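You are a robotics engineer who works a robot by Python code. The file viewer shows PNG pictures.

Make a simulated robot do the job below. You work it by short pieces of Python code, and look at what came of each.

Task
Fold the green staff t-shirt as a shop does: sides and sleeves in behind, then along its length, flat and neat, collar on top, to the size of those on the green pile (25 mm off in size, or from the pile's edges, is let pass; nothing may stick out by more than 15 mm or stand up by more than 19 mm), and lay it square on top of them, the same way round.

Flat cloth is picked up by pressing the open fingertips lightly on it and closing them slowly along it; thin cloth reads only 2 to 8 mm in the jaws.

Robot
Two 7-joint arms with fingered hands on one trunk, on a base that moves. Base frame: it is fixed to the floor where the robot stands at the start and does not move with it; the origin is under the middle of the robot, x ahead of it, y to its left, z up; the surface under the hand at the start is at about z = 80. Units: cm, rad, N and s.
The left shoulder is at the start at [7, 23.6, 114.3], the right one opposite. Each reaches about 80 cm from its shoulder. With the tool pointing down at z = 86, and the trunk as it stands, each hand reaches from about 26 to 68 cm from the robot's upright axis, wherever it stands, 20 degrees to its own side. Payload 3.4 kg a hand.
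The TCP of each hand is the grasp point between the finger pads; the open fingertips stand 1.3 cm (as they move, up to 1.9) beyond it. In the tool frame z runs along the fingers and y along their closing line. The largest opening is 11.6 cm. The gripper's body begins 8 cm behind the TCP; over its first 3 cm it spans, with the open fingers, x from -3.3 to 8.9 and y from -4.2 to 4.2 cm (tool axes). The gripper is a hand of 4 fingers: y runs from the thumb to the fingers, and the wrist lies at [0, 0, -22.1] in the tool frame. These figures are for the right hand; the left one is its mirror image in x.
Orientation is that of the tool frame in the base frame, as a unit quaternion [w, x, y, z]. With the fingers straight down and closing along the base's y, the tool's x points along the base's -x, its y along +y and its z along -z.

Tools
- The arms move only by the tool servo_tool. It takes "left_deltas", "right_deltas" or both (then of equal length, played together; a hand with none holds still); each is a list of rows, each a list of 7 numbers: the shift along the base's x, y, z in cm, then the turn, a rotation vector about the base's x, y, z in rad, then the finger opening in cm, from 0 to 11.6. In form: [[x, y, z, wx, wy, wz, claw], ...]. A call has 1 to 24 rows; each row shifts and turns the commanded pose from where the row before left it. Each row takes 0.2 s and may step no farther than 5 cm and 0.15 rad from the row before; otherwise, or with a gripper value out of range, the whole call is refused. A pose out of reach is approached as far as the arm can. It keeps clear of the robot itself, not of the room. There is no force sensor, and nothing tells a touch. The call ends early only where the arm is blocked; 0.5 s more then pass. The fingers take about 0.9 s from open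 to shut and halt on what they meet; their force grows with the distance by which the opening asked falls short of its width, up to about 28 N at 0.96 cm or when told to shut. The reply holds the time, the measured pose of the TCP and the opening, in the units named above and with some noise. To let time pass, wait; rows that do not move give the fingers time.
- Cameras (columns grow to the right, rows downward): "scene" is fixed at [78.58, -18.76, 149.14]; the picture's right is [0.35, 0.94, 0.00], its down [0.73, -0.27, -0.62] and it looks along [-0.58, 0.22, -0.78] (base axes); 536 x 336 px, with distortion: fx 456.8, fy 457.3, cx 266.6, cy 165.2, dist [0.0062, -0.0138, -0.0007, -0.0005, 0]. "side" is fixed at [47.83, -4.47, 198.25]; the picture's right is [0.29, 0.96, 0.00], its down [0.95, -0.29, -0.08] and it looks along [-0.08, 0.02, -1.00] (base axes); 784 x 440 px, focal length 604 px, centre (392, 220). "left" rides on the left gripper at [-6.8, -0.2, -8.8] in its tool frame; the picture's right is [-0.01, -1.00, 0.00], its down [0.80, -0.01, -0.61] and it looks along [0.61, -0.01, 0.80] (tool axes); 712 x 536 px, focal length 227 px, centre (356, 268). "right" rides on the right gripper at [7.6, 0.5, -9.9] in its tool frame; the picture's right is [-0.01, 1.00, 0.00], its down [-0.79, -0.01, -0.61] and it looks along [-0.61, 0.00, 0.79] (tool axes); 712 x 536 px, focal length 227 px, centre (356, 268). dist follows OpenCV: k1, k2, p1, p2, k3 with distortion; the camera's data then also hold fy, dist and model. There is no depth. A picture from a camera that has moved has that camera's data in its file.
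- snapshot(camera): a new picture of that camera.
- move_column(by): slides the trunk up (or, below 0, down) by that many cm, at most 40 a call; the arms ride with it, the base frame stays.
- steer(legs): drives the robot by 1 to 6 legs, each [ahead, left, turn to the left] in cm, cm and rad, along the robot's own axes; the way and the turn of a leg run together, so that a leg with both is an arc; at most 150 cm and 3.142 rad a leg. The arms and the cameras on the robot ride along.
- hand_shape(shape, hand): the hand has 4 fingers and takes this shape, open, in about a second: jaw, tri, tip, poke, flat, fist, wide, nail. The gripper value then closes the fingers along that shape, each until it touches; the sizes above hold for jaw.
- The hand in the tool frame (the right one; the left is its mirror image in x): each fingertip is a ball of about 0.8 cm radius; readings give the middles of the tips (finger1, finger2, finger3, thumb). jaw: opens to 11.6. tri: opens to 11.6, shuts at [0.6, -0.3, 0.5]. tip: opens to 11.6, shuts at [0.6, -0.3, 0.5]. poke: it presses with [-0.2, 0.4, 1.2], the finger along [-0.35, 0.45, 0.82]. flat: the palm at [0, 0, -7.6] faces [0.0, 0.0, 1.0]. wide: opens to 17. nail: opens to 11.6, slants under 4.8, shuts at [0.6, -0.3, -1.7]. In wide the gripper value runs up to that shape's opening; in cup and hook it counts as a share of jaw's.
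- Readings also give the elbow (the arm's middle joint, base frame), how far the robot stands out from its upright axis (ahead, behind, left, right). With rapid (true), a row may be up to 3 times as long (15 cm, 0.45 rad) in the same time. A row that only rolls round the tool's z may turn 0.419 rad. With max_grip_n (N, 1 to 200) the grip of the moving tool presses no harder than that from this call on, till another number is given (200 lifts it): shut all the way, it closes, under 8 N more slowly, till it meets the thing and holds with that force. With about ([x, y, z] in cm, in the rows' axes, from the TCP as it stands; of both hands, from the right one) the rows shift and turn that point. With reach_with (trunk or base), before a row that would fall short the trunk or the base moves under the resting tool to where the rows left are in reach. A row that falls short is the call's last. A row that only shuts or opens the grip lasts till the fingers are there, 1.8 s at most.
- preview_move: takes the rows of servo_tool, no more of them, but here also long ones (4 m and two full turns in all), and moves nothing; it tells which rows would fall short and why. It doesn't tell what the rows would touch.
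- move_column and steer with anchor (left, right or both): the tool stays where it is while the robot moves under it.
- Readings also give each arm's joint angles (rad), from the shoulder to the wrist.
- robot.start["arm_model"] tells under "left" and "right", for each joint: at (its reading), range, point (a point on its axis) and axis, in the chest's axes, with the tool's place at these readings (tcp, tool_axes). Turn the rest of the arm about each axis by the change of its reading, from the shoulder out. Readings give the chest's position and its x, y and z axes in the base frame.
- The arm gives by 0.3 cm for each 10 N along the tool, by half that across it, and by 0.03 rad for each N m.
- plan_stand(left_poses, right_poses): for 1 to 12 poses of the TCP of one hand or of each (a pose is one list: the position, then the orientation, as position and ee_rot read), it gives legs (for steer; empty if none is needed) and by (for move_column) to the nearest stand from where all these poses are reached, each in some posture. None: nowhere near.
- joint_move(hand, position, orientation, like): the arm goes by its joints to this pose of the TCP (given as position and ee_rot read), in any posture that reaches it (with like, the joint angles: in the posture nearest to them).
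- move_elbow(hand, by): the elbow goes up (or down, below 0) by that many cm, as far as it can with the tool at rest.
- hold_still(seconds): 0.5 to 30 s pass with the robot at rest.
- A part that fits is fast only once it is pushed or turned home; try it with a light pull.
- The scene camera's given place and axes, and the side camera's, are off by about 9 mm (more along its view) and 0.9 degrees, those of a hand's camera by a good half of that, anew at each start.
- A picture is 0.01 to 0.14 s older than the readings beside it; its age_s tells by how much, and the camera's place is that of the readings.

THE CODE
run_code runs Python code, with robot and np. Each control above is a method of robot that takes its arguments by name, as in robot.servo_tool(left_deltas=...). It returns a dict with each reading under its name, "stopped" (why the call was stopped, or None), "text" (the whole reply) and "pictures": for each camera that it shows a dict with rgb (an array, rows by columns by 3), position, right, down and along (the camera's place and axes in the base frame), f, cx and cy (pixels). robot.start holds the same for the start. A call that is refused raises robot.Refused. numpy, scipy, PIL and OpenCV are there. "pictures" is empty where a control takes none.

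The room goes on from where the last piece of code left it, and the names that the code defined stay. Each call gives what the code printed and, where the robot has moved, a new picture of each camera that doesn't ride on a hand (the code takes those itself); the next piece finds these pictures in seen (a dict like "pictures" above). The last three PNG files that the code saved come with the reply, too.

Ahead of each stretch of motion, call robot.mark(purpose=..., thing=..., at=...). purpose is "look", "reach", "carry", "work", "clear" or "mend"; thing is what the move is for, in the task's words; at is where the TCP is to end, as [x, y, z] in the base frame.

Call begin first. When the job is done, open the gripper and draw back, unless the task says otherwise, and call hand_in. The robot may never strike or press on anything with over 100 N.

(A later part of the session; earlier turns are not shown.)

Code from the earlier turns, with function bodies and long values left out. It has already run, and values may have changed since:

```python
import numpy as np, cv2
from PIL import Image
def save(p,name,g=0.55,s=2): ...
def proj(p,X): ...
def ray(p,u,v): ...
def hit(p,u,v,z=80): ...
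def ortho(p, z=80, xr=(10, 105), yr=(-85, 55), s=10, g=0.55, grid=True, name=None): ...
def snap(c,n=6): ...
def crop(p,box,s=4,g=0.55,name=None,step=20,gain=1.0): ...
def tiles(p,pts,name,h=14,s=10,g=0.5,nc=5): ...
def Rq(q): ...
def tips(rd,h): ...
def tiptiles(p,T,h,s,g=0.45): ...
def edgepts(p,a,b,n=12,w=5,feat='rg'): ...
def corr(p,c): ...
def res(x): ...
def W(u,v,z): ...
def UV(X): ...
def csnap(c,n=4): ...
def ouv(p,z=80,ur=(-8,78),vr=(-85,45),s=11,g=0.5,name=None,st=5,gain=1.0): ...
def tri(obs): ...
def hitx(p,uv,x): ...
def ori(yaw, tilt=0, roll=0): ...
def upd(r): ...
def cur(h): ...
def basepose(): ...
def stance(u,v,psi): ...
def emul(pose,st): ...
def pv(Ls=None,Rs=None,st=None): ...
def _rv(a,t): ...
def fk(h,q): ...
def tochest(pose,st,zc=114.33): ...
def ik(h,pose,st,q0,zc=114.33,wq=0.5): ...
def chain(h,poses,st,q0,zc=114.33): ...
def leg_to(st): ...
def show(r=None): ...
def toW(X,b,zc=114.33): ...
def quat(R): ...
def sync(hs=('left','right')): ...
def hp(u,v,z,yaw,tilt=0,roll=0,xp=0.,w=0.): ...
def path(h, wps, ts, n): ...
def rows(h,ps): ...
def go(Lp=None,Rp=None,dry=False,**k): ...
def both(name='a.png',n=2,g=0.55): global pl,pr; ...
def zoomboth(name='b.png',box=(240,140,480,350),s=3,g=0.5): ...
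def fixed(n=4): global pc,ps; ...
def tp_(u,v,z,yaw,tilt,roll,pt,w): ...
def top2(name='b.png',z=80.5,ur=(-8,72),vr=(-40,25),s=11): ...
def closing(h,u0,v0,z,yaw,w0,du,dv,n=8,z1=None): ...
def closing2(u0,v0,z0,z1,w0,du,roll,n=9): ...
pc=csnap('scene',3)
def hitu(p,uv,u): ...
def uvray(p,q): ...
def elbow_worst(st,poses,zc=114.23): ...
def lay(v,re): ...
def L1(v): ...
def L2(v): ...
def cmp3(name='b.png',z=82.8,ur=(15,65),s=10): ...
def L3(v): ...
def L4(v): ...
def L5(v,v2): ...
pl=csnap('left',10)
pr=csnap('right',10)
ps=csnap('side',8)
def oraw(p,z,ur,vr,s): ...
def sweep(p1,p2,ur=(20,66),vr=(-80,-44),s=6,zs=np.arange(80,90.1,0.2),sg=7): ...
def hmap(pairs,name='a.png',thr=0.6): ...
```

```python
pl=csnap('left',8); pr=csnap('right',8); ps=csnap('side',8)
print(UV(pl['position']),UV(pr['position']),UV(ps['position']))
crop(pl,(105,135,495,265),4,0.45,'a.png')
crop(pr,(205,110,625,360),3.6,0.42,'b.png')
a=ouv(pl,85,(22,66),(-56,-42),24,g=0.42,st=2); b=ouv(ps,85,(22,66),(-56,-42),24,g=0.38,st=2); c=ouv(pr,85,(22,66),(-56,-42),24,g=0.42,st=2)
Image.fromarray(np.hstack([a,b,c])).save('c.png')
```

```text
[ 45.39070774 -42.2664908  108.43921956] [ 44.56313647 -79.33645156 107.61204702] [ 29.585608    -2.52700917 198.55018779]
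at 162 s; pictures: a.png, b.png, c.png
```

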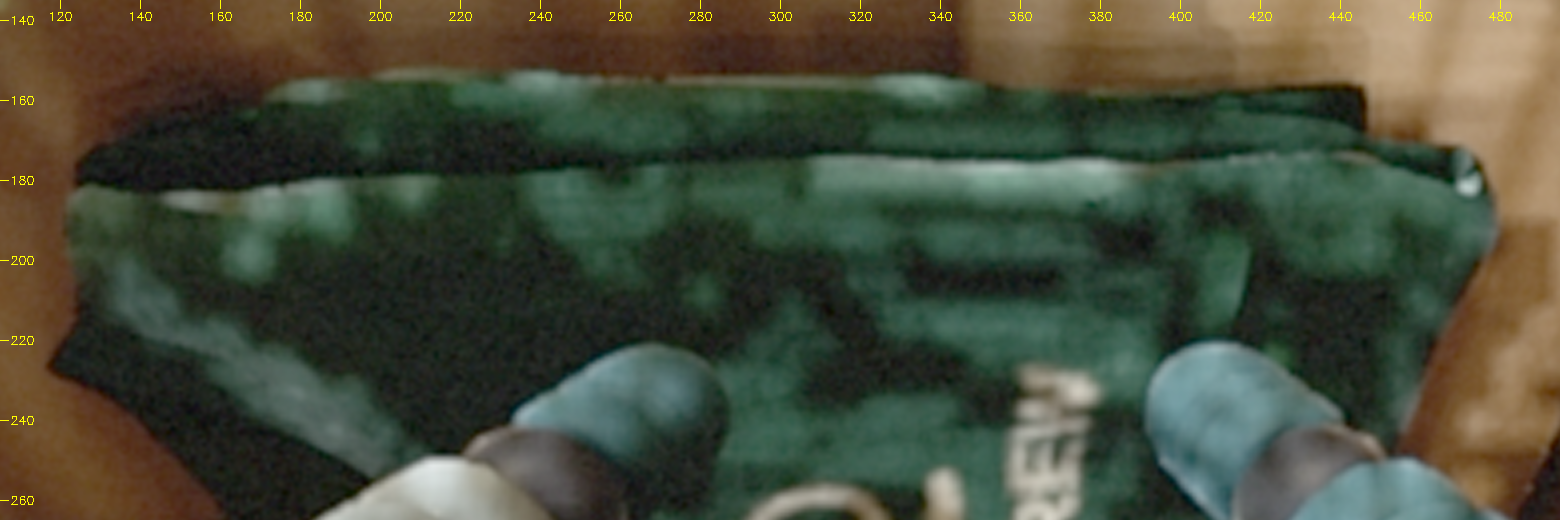

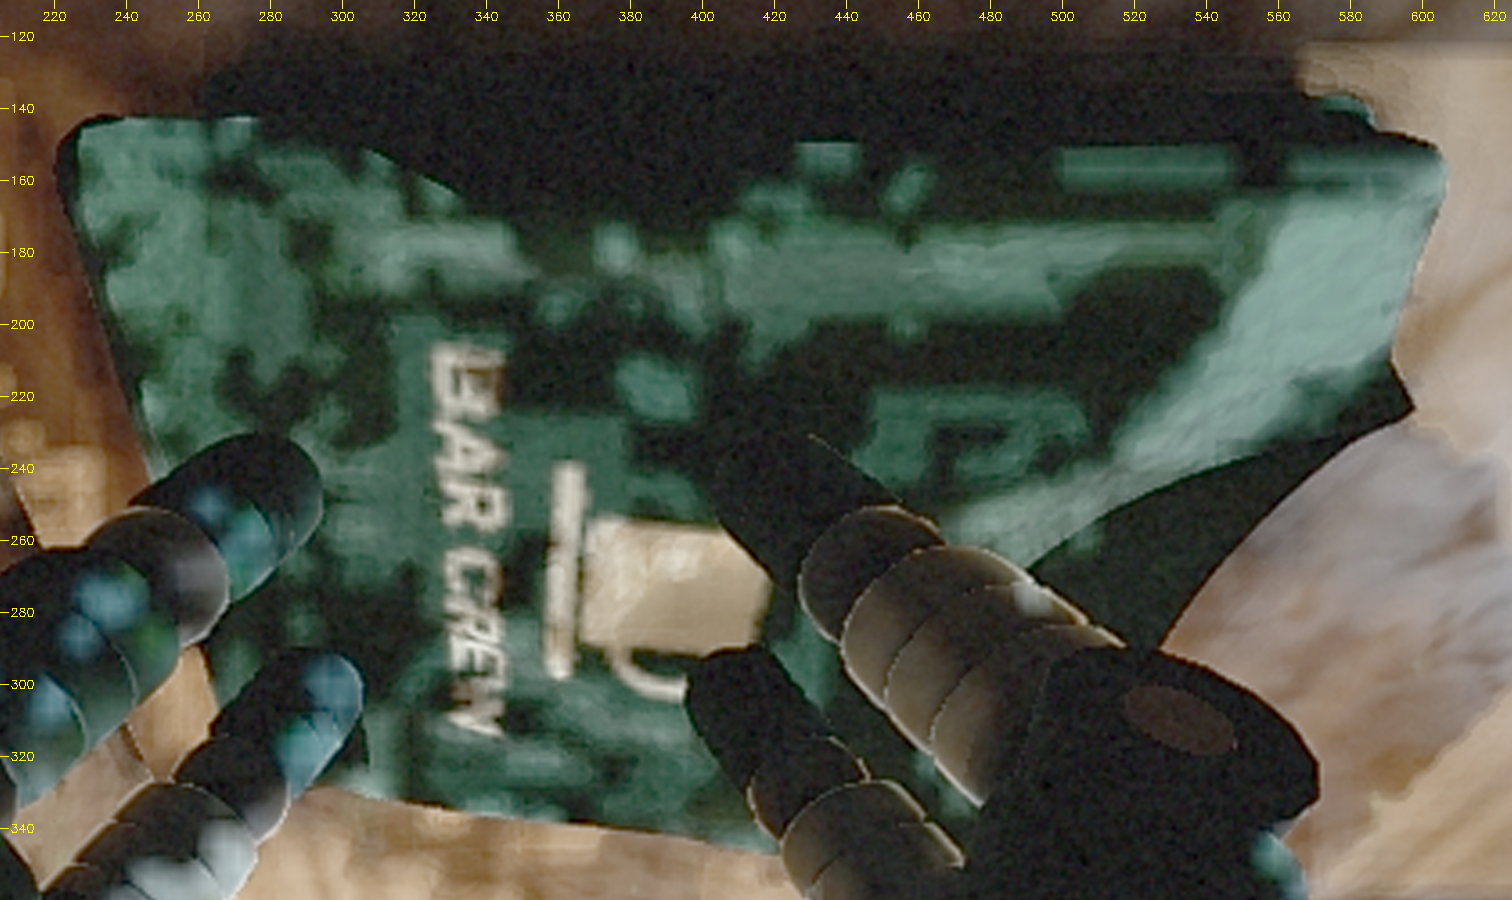

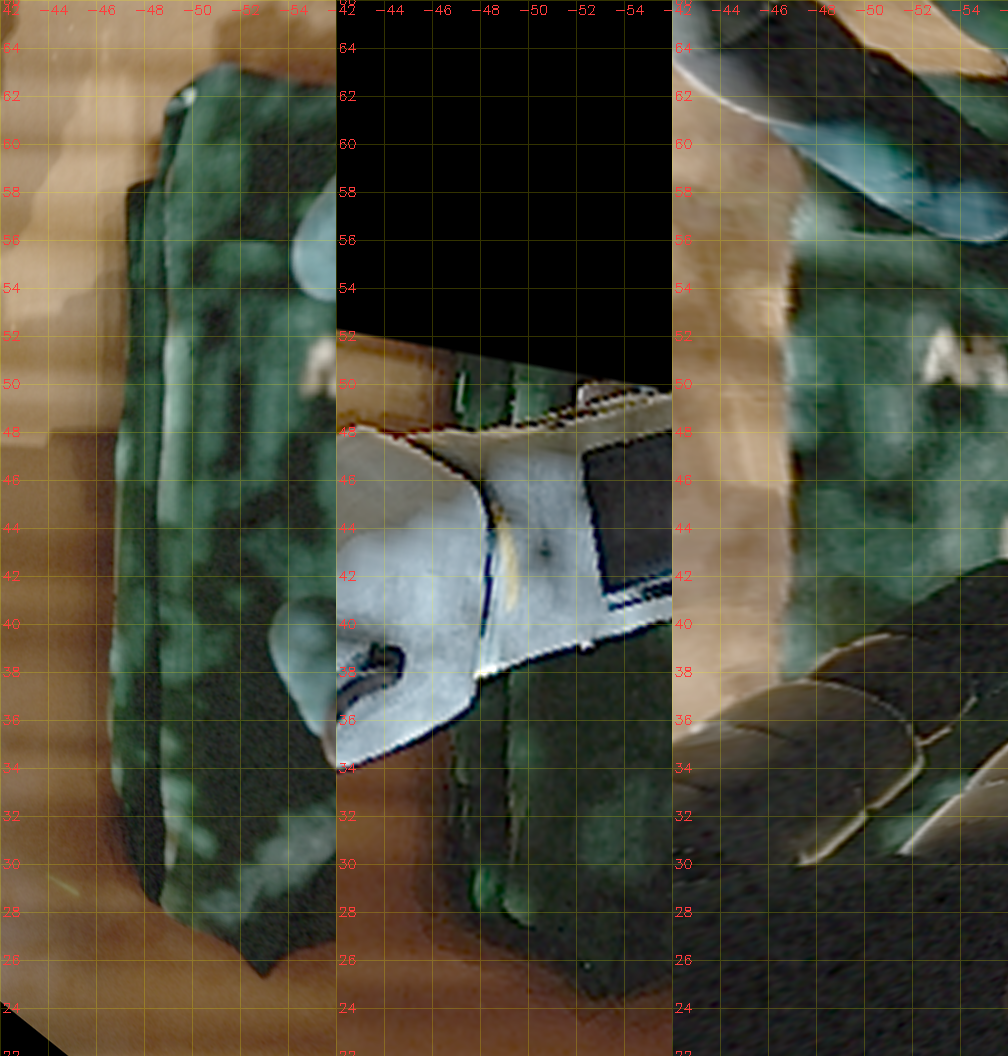

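```python
H0=hmap([(pl,pr),(ps,pr)],'a.png')
pl0,pr0,ps0=pl,pr,ps
```

```text
at 162 s; pictures: a.png
```

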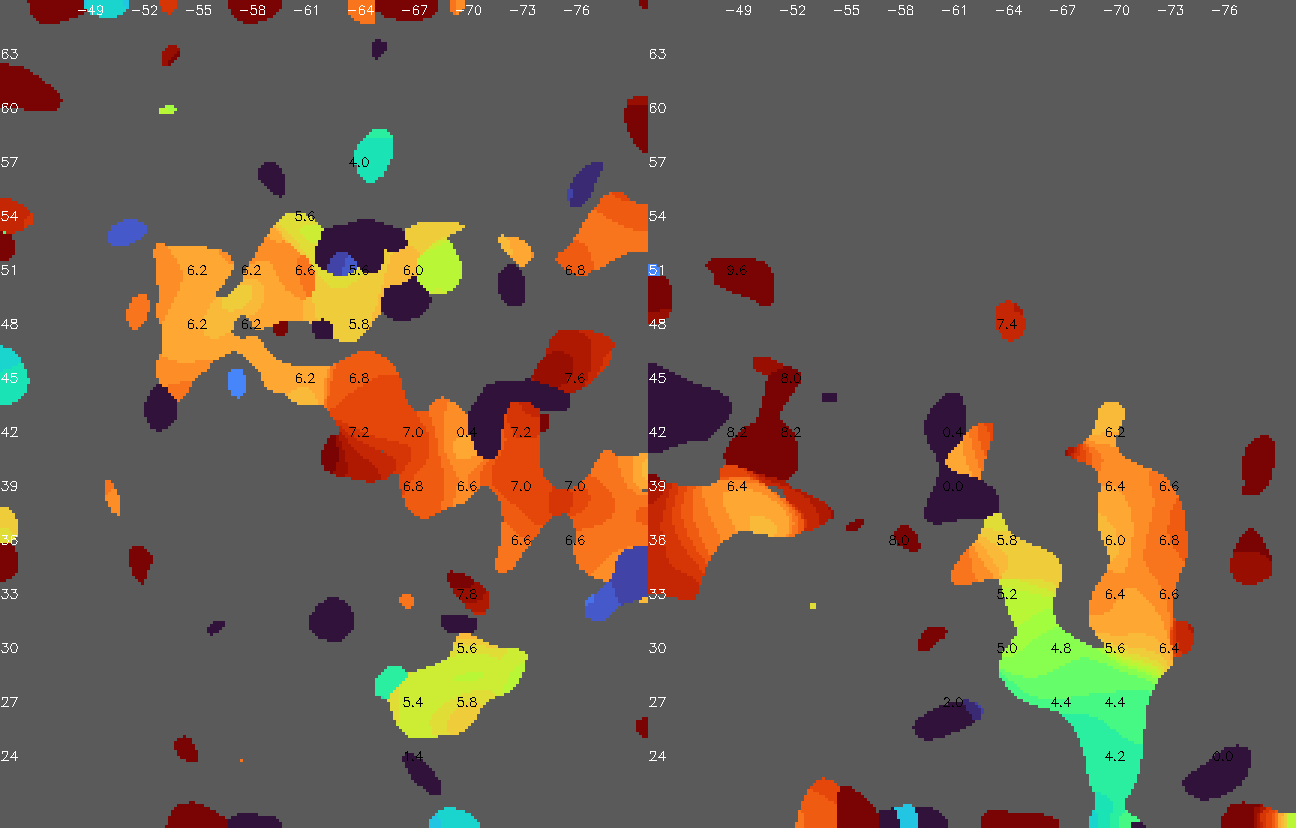

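```python
pr=csnap('right',24)
crop(pr,(205,110,625,210),3.7,0.6,'a.png',gain=7)
a=ouv(pr,85,(22,66),(-81,-67),24,g=0.6,st=2,gain=7); b=ouv(ps,85,(22,66),(-81,-67),24,g=0.38,st=2); c=ouv(pl,85,(22,66),(-81,-67),24,g=0.42,st=2)
Image.fromarray(np.hstack([a,b,c])).save('c.png')
```

```text
at 162 s; pictures: a.png, c.png
```

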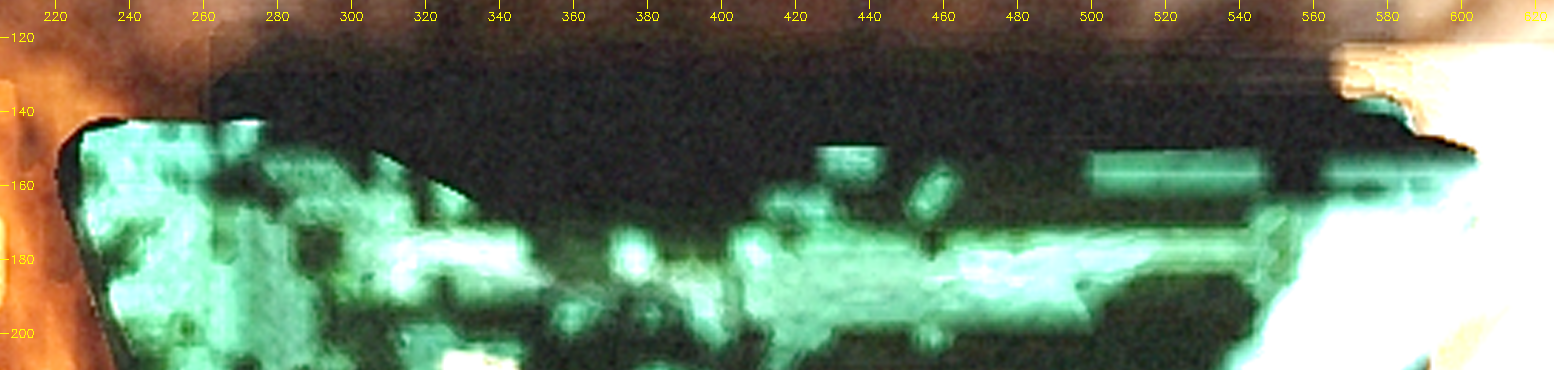

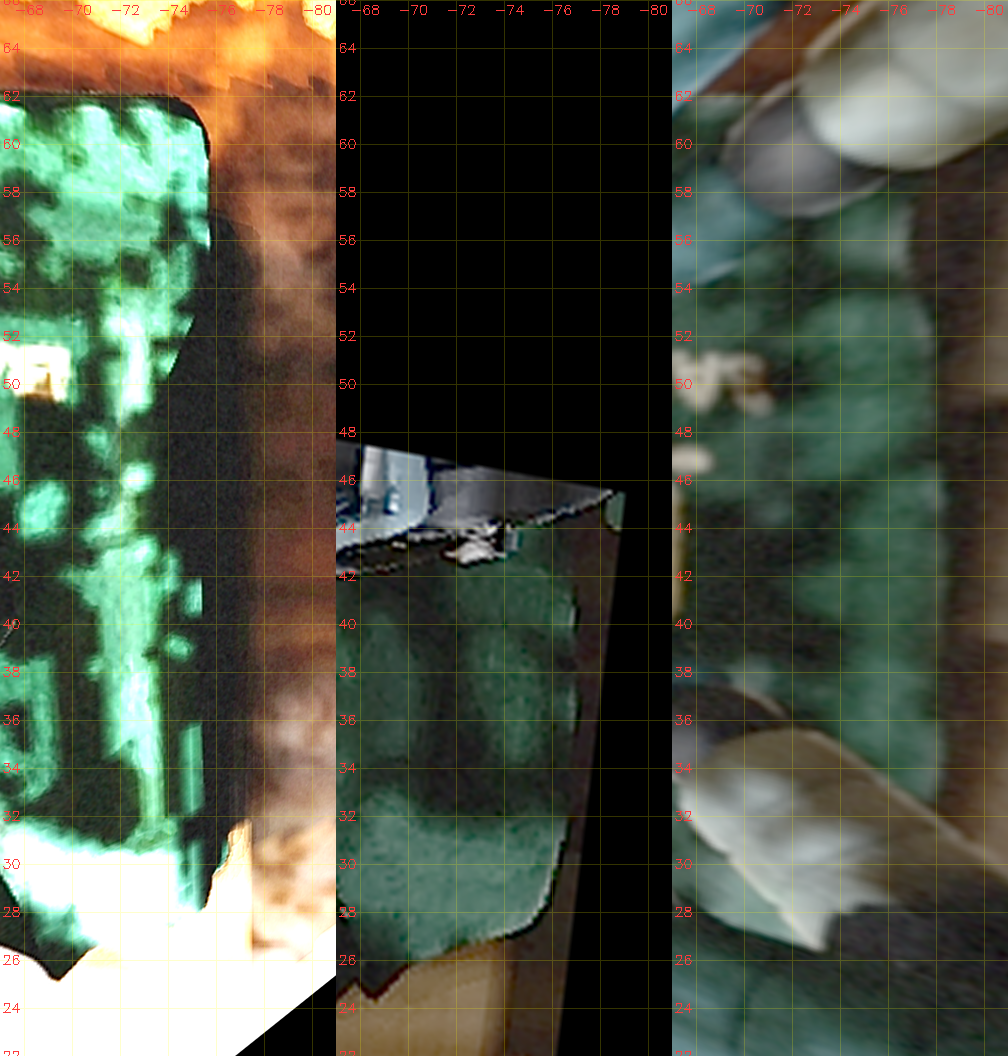

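```python
sync()
Lw=[hp(39.5,-52.3,91,90,0,-2,w=8),hp(39,-52.5,86.7,90,0,0,w=8)]
Rw=[hp(39.5,-71.6,91,90,0,-2,w=8),hp(39,-71.6,86.9,90,0,0,w=8)]
Lp=path('left',Lw,[0.55,1],9); Rp=path('right',Rw,[0.55,1],9)
go(Lp,Rp,dry=True)
print(elbow_worst(basepose(),{'right':Rp,'left':Lp}))
```

```text
left max step 2.79 0.022
right max step 2.70 0.023
every row is in reach
[[(np.float64(45.9), np.float64(-82.9)), (np.float64(44.5), np.float64(-83.7)), (np.float64(43.5), np.float64(-84.2)), (np.float64(43.0), np.float64(-84.4)), (np.float64(43.0), np.float64(-84.4)), (np.float64(43.0), np.float64(-84.4)), (np.float64(43.1), np.float64(-84.3)), (np.float64(43.3), np.float64(-84.3)), (np.float64(43.5), np.float64(-84.1))], [np.float64(49.1), np.float64(48.6), np.float64(48.3), np.float64(48.3), np.float64(48.4), np.float64(48.5), np.float64(48.6), np.float64(48.8), np.float64(49.0)]]
at 162 s; pictures: scene, side
```

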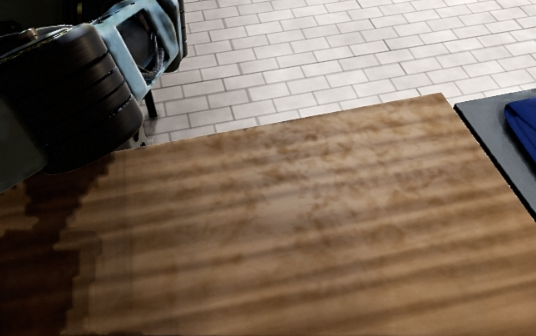

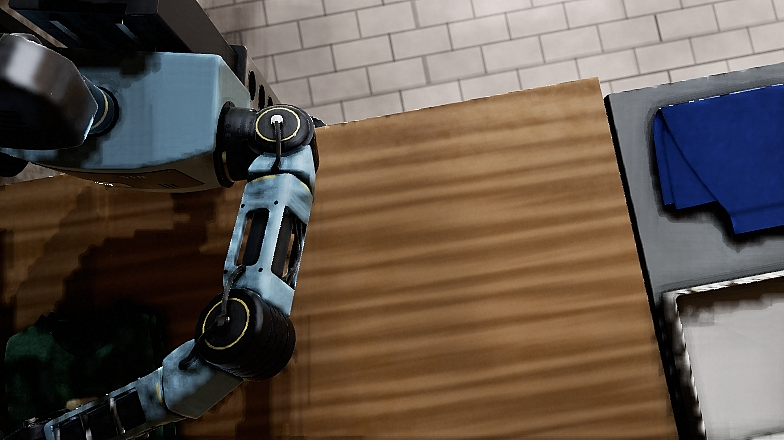

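```python
robot.mark(purpose='work',thing='green staff t-shirt (smooth it flat on the pile)',at=[float(a) for a in Lw[-1][0]])
go(Lp,Rp)
both('a.png',4,0.5)
plA,prA=pl,pr
print(UV(pl['position']),UV(pr['position']))
a=ouv(pl,85,(24,60),(-58,-42),24,g=0.42,st=2); c=ouv(pr,85,(24,60),(-81,-65),24,g=0.42,st=2)
Image.fromarray(np.hstack([a,c])).save('c.png')
```

```text
t 164.7 stopped None base uv [ -3.9 -36.1] psi -13.5 chest z 114.18
left [ 38.91 -52.52  87.14] w 7.98 q [ 1.81 -0.02 -2.02  1.36 -1.22  1.19  1.49] elb [ 34. -24. 120.]
   tips [[34.11, -50.6, 86.63], [34.14, -54.44, 86.69], [43.69, -54.41, 86.61], [43.64, -50.57, 86.65]]
right [ 38.91 -71.61  87.39] w 8.01 q [ 1.9   0.82 -2.15  1.67 -1.36  1.24  0.51] elb [ 12. -83. 119.]
   tips [[34.15, -73.54, 86.93], [34.11, -69.71, 86.89], [43.68, -69.72, 86.89], [43.69, -73.39, 86.88]]
  err left [-0.09 -0.01 -0.06] [-0.003  0.     0.001]
  err right [-0.09 -0.   -0.01] [0.    0.008 0.001]
[ 39.42896227 -44.90127309  96.20333454] [ 38.72773861 -79.10765372  95.82764694]
at 165 s; pictures: scene, side, a.png, c.png
```

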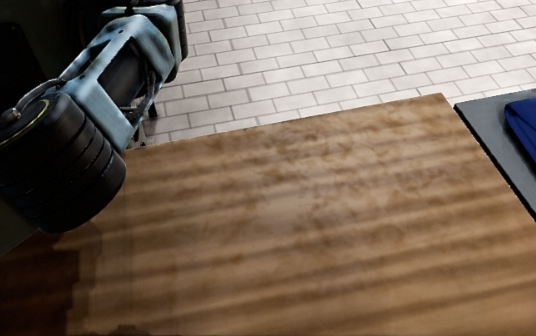

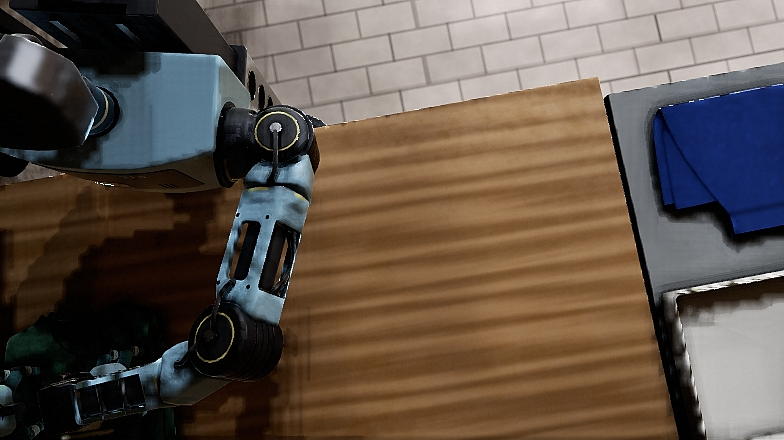

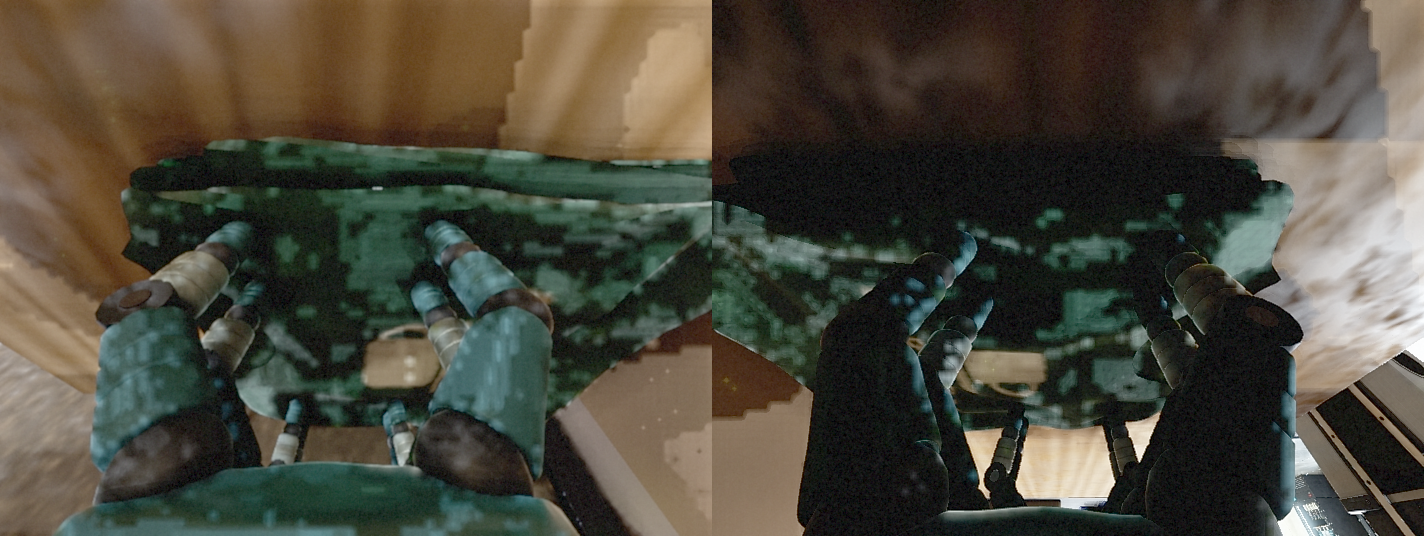

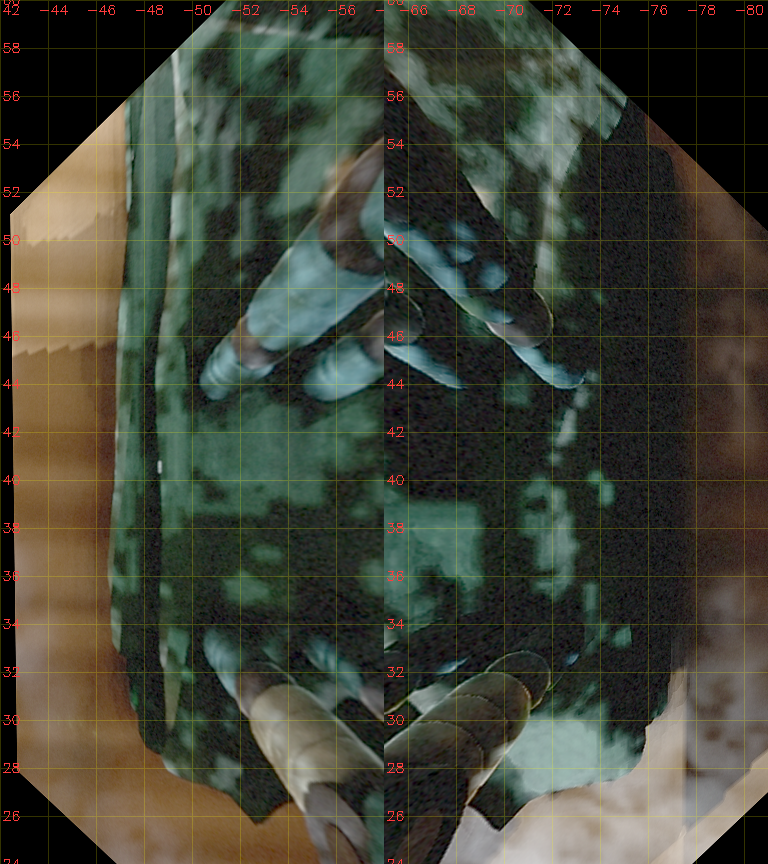

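```python
Lw=[hp(39,-51.6,86.4,90,0,0,w=8)]
Rw=[hp(39,-70.9,86.7,90,0,0,w=8)]
Lp=path('left',Lw,[1],4); Rp=path('right',Rw,[1],4)
go(Lp,Rp)
both('a.png',4,0.5)
plB,prB=pl,pr
print(UV(pl['position']),UV(pr['position']))
Image.fromarray(np.hstack([ouv(p,85,(24,60),(-56,-43),24,g=0.42,st=2) for p in (plA,plB)]+[ouv(p,85,(24,60),(-80,-67),24,g=0.5,st=2,gain=3) for p in (prA,prB)])).save('c.png')
```

```text
t 166.0 stopped None base uv [ -3.9 -36.1] psi -13.5 chest z 114.18
left [ 38.96 -51.65  86.87] w 8.0 q [ 1.82  0.01 -2.02  1.4  -1.23  1.18  1.5 ] elb [ 34. -23. 120.]
   tips [[34.16, -49.72, 86.36], [34.19, -53.56, 86.42], [43.74, -53.54, 86.34], [43.69, -49.7, 86.38]]
right [ 38.95 -70.9   87.23] w 8.01 q [ 1.9   0.81 -2.15  1.67 -1.37  1.23  0.53] elb [ 13. -83. 119.]
   tips [[34.19, -72.83, 86.77], [34.15, -69.0, 86.73], [43.72, -69.01, 86.73], [43.73, -72.68, 86.72]]
  err left [-0.05 -0.04 -0.03] [-0.003  0.     0.001]
  err right [-0.05  0.    0.03] [0.    0.008 0.001]
[ 39.49275222 -44.048455    95.88336336] [ 38.7679728  -78.39810166  95.64829846]
at 166 s; pictures: scene, side, a.png, c.png
```

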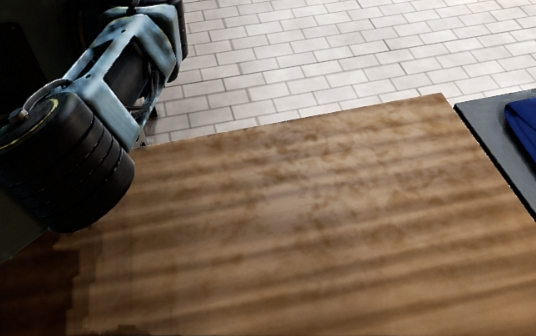

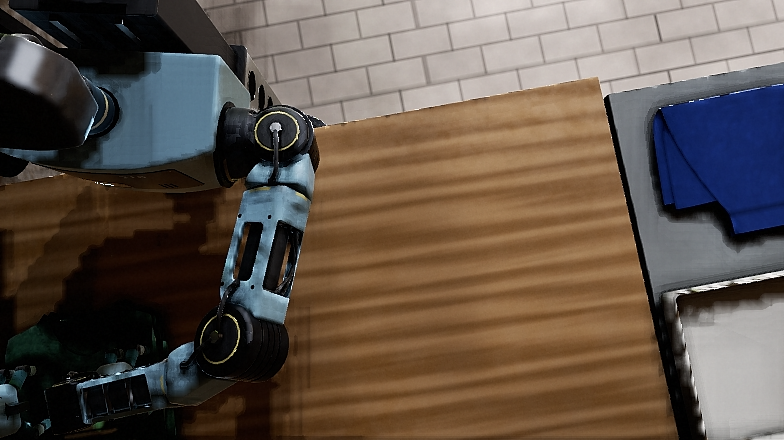

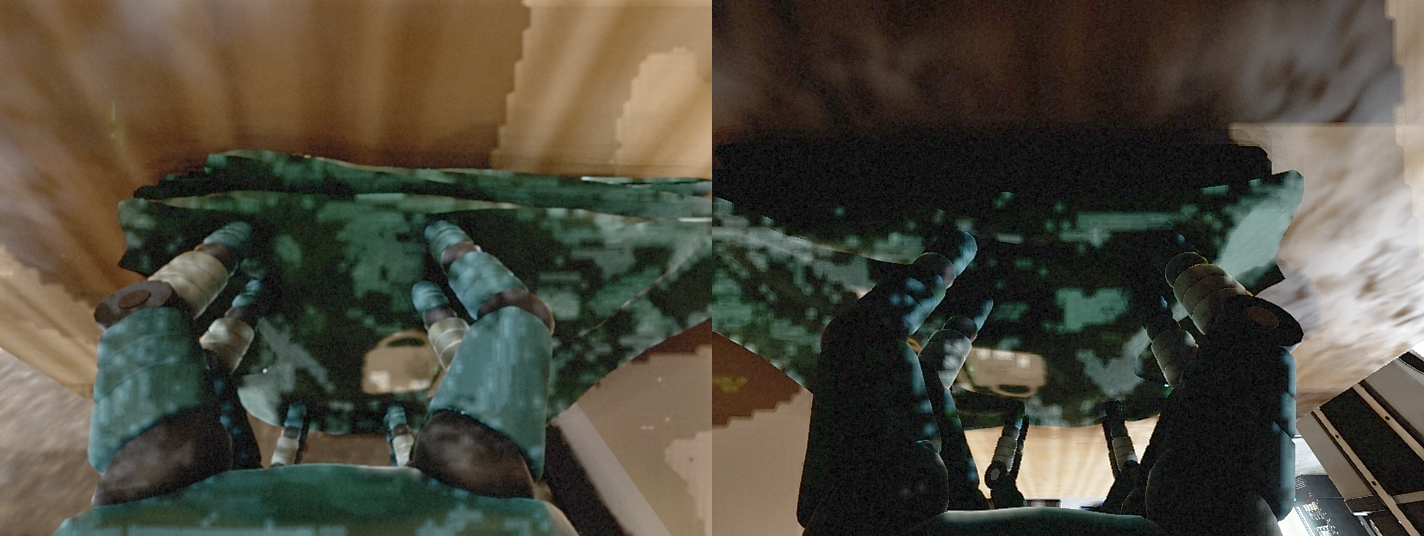

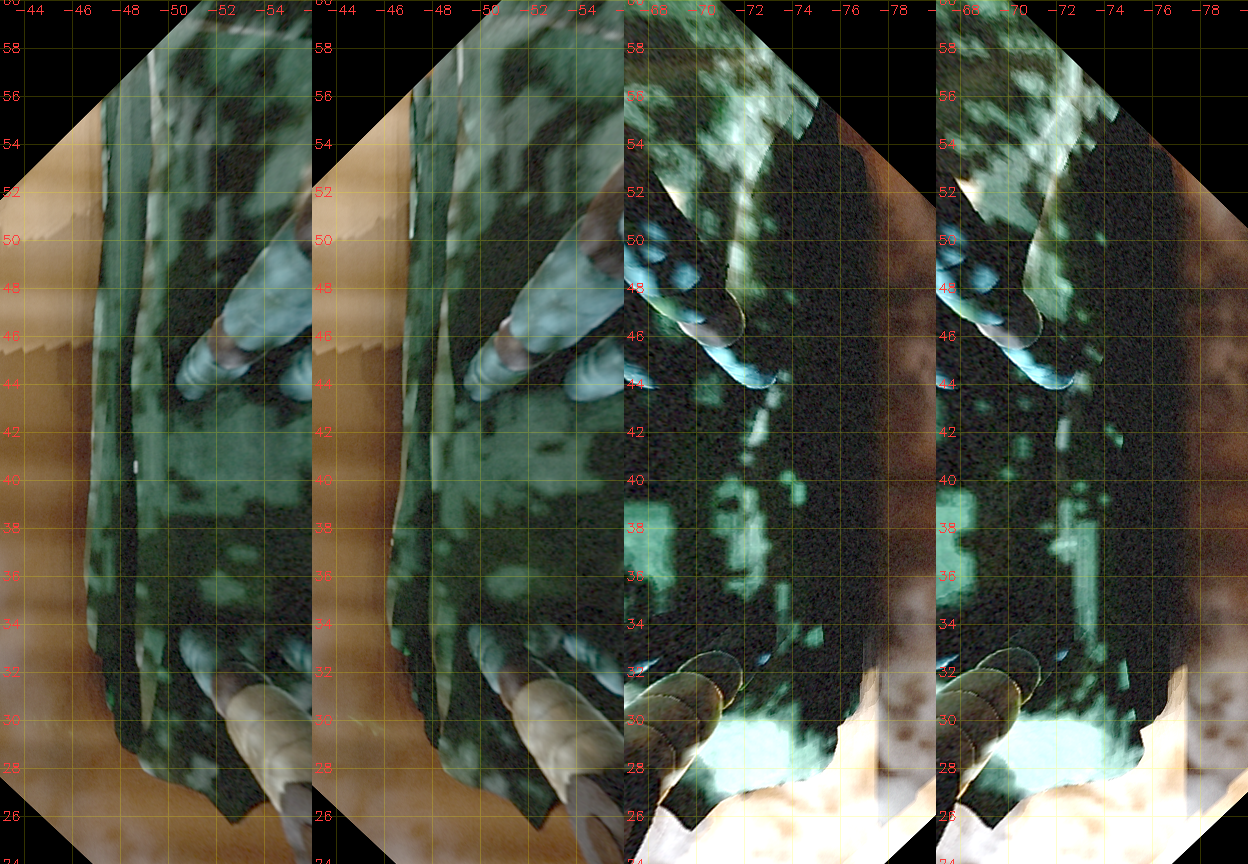

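```python
Lw=[hp(39,-51.6,85.4,90,0,0,w=8)]
Rw=[hp(39,-70.9,85.7,90,0,0,w=8)]
Lp=path('left',Lw,[1],3); Rp=path('right',Rw,[1],3)
go(Lp,Rp)
both('a.png',4,0.5)
plC,prC=pl,pr
print(UV(pl['position']),UV(pr['position']))
Image.fromarray(np.hstack([ouv(p,84.5,(24,60),(-56,-43),24,g=0.42,st=2) for p in (plB,plC)]+[ouv(p,84.5,(24,60),(-80,-67),24,g=0.5,st=2,gain=3) for p in (prB,prC)])).save('c.png')
```

```text
t 167.3 stopped None base uv [ -3.9 -36.1] psi -13.5 chest z 114.19
left [ 38.96 -51.68  86.13] w 7.85 q [ 1.8   0.   -2.03  1.38 -1.24  1.17  1.5 ] elb [ 34. -23. 119.]
   tips [[34.16, -49.75, 85.61], [34.19, -53.59, 85.68], [43.74, -53.57, 85.61], [43.71, -49.87, 85.72]]
right [ 38.93 -70.89  86.33] w 8.01 q [ 1.88  0.8  -2.15  1.66 -1.38  1.21  0.53] elb [ 13. -83. 119.]
   tips [[34.16, -72.81, 85.86], [34.13, -68.98, 85.83], [43.7, -68.99, 85.84], [43.7, -72.66, 85.82]]
  err left [-0.05 -0.07  0.23] [-0.004 -0.001  0.001]
  err right [-0.07  0.02  0.13] [0.002 0.007 0.001]
[ 39.47545447 -44.07227514  95.15360745] [ 38.72660444 -78.382896    94.76892781]
at 168 s; pictures: scene, side, a.png, c.png
```

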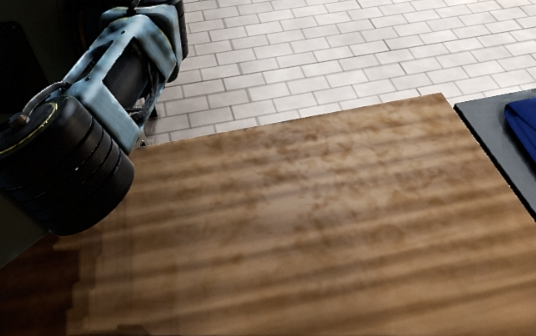

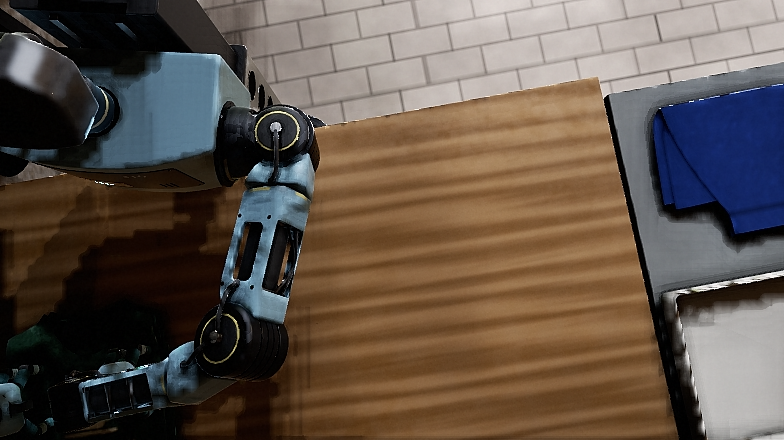

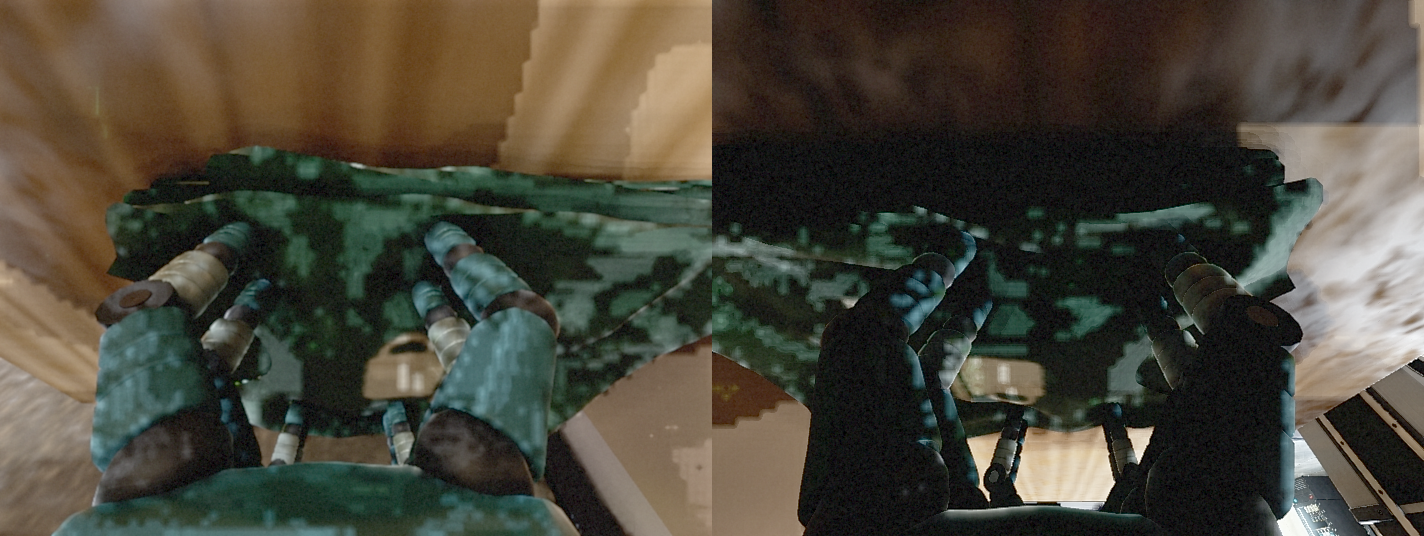

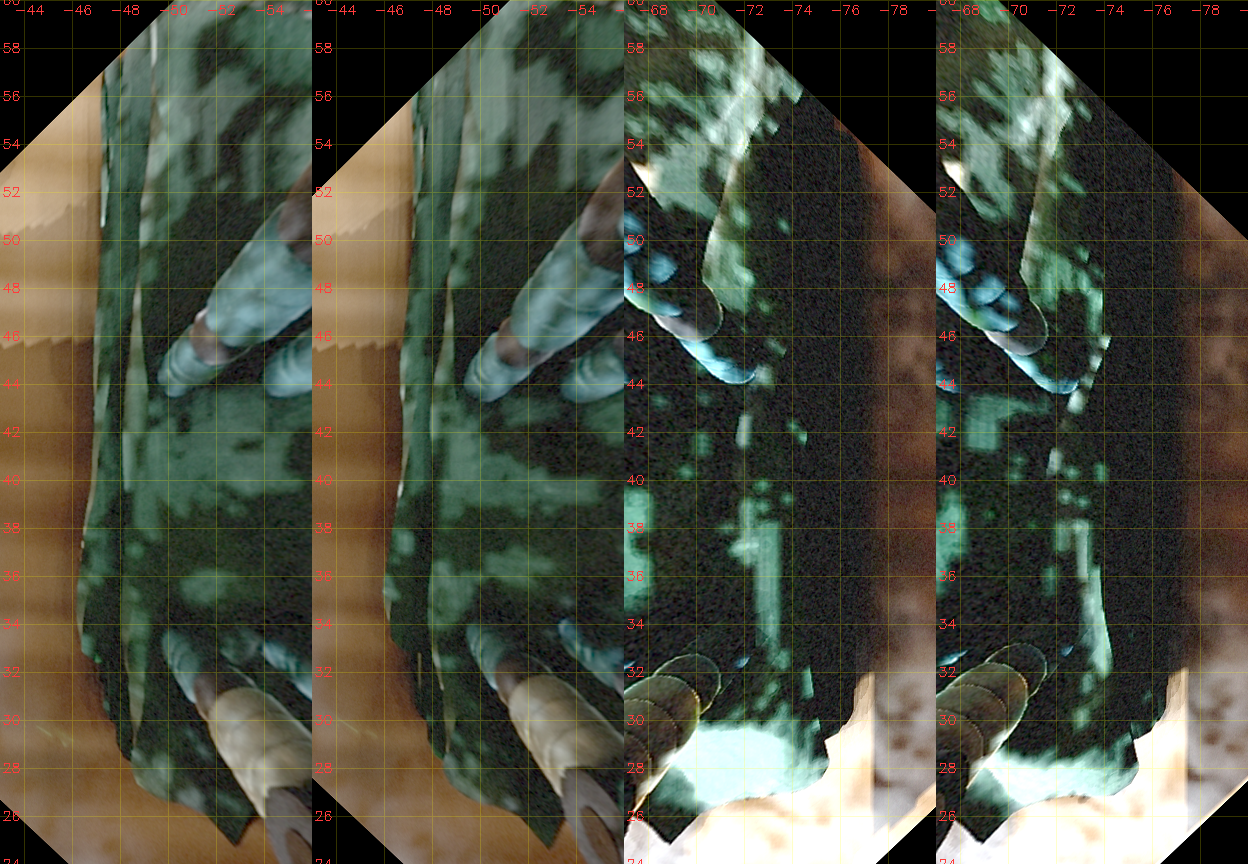

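```python
Lw=[hp(39,-51.7,85.7,90,0,0,w=8),hp(39,-52.5,85.7,90,0,0,w=8)]
Rw=[hp(39,-71.0,85.85,90,0,0,w=8),hp(39,-71.8,85.85,90,0,0,w=8)]
Lp=path('left',Lw,[0.25,1],4); Rp=path('right',Rw,[0.25,1],4)
go(Lp,Rp)
both('a.png',4,0.5)
plD,prD=pl,pr
print(UV(pl['position']),UV(pr['position']))
Image.fromarray(np.hstack([ouv(p,84.5,(24,60),(-56,-43),24,g=0.42,st=2) for p in (plC,plD)]+[ouv(p,84.5,(24,60),(-80,-67),24,g=0.5,st=2,gain=3) for p in (prC,prD)])).save('c.png')
```

```text
t 169.0 stopped None base uv [ -3.9 -36.1] psi -13.5 chest z 114.18
left [ 38.94 -52.45  86.24] w 7.9 q [ 1.79 -0.03 -2.03  1.35 -1.23  1.18  1.49] elb [ 34. -24. 119.]
   tips [[34.14, -50.52, 85.73], [33.98, -54.39, 85.73], [43.78, -54.33, 85.74], [43.88, -50.57, 85.8]]
right [ 38.93 -71.69  86.39] w 7.8 q [ 1.88  0.82 -2.15  1.66 -1.38  1.22  0.5 ] elb [ 12. -83. 119.]
   tips [[34.17, -73.63, 85.93], [34.15, -69.86, 86.01], [43.7, -69.79, 85.89], [43.77, -73.62, 85.99]]
  err left [-0.05  0.06  0.04] [-0.003  0.     0.001]
  err right [-0.06  0.12  0.04] [0.    0.008 0.004]
[ 39.44487366 -44.85867975  95.3134554 ] [ 38.75004194 -79.20498312  94.83872342]
at 169 s; pictures: scene, side, a.png, c.png
```

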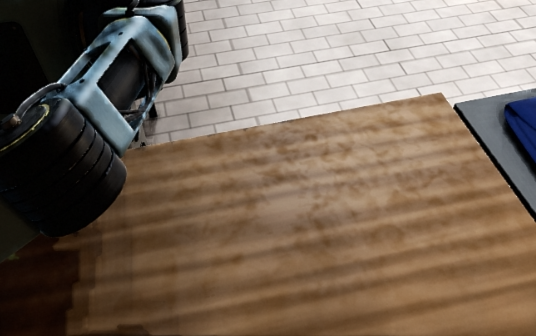

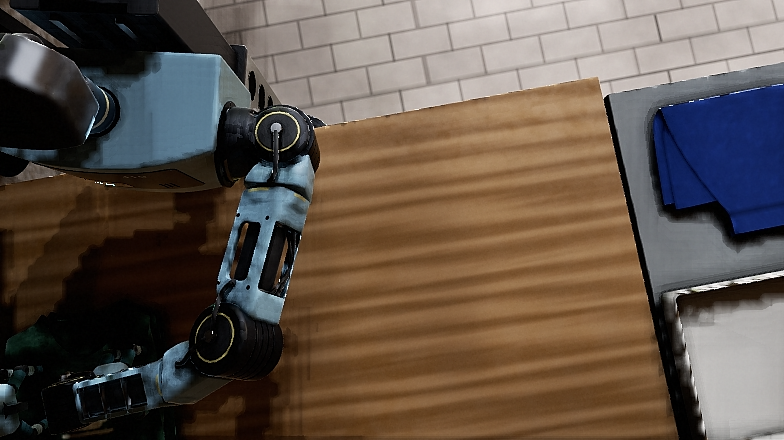

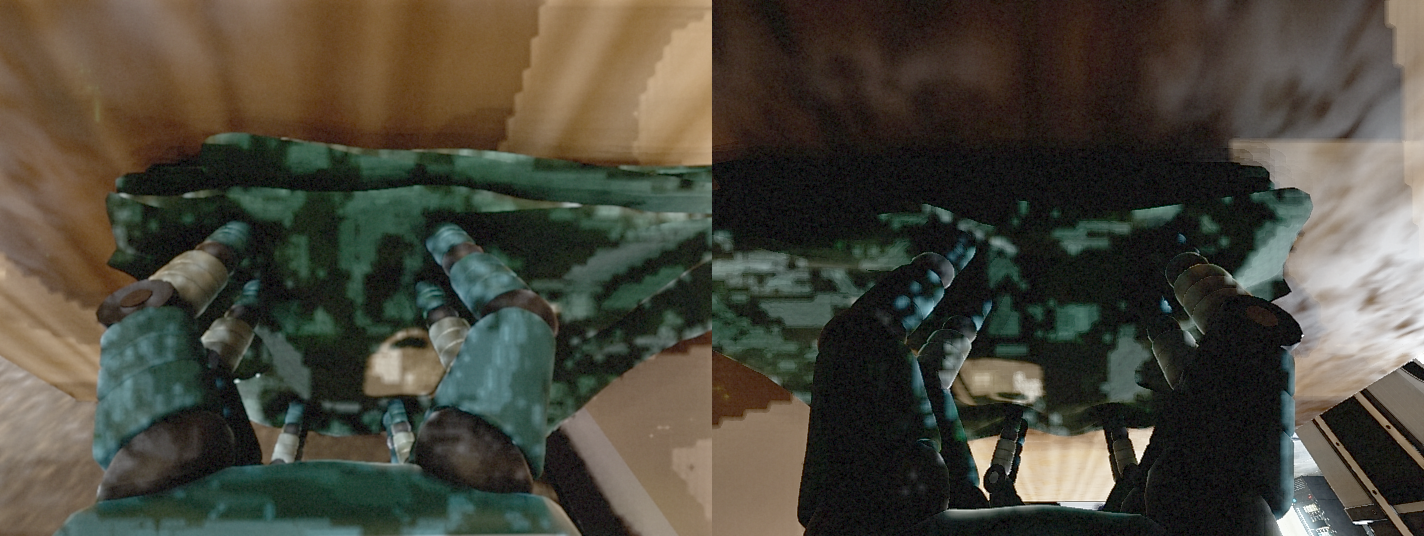

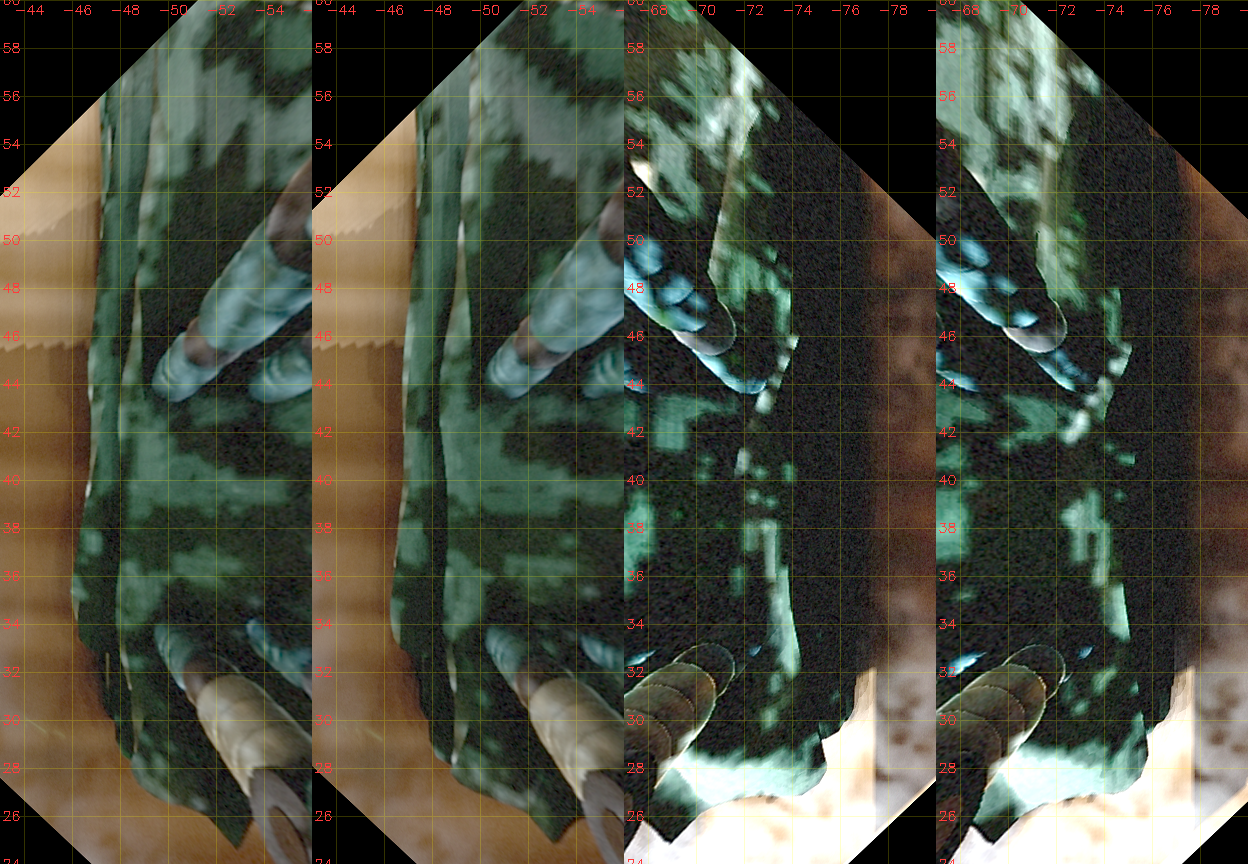

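```python
Lw=[hp(39,-52.5,87.6,90,0,0,w=8),hp(37.0,-52.7,87.6,90,0,-4,w=11.6)]
Lp=path('left',Lw,[0.4,1],5)
go(Lp,None)
both('a.png',4,0.5)
plE,prE=pl,pr
print(UV(pl['position']),UV(pr['position']))
Image.fromarray(np.hstack([ouv(p,85,(22,60),(-58,-43),24,g=0.42,st=2) for p in (plA,plD,plE)])).save('c.png')
```

```text
t 171.4 stopped None base uv [ -3.9 -36.1] psi -13.5 chest z 114.18
left [ 36.97 -52.79  88.11] w 11.59 q [ 1.87 -0.04 -2.02  1.46 -1.26  1.17  1.62] elb [ 33. -24. 121.]
   tips [[30.48, -50.93, 87.18], [30.4, -54.72, 87.21], [43.64, -54.69, 87.99], [43.48, -50.89, 88.13]]
right [ 38.93 -71.73  86.39] w 8.1 q [ 1.88  0.82 -2.15  1.66 -1.38  1.22  0.5 ] elb [ 12. -83. 119.]
   tips [[34.17, -73.66, 85.92], [34.15, -69.85, 85.99], [43.71, -69.84, 85.9], [43.77, -73.5, 85.8]]
  err left [-0.01 -0.09  0.01] [0.001 0.005 0.001]
  err right [-0.06  0.08  0.04] [0.002 0.007 0.001]
[ 36.91882521 -45.25272354  97.13161366] [ 38.74356739 -79.23635568  94.8287628 ]
at 171 s; pictures: scene, side, a.png, c.png
```

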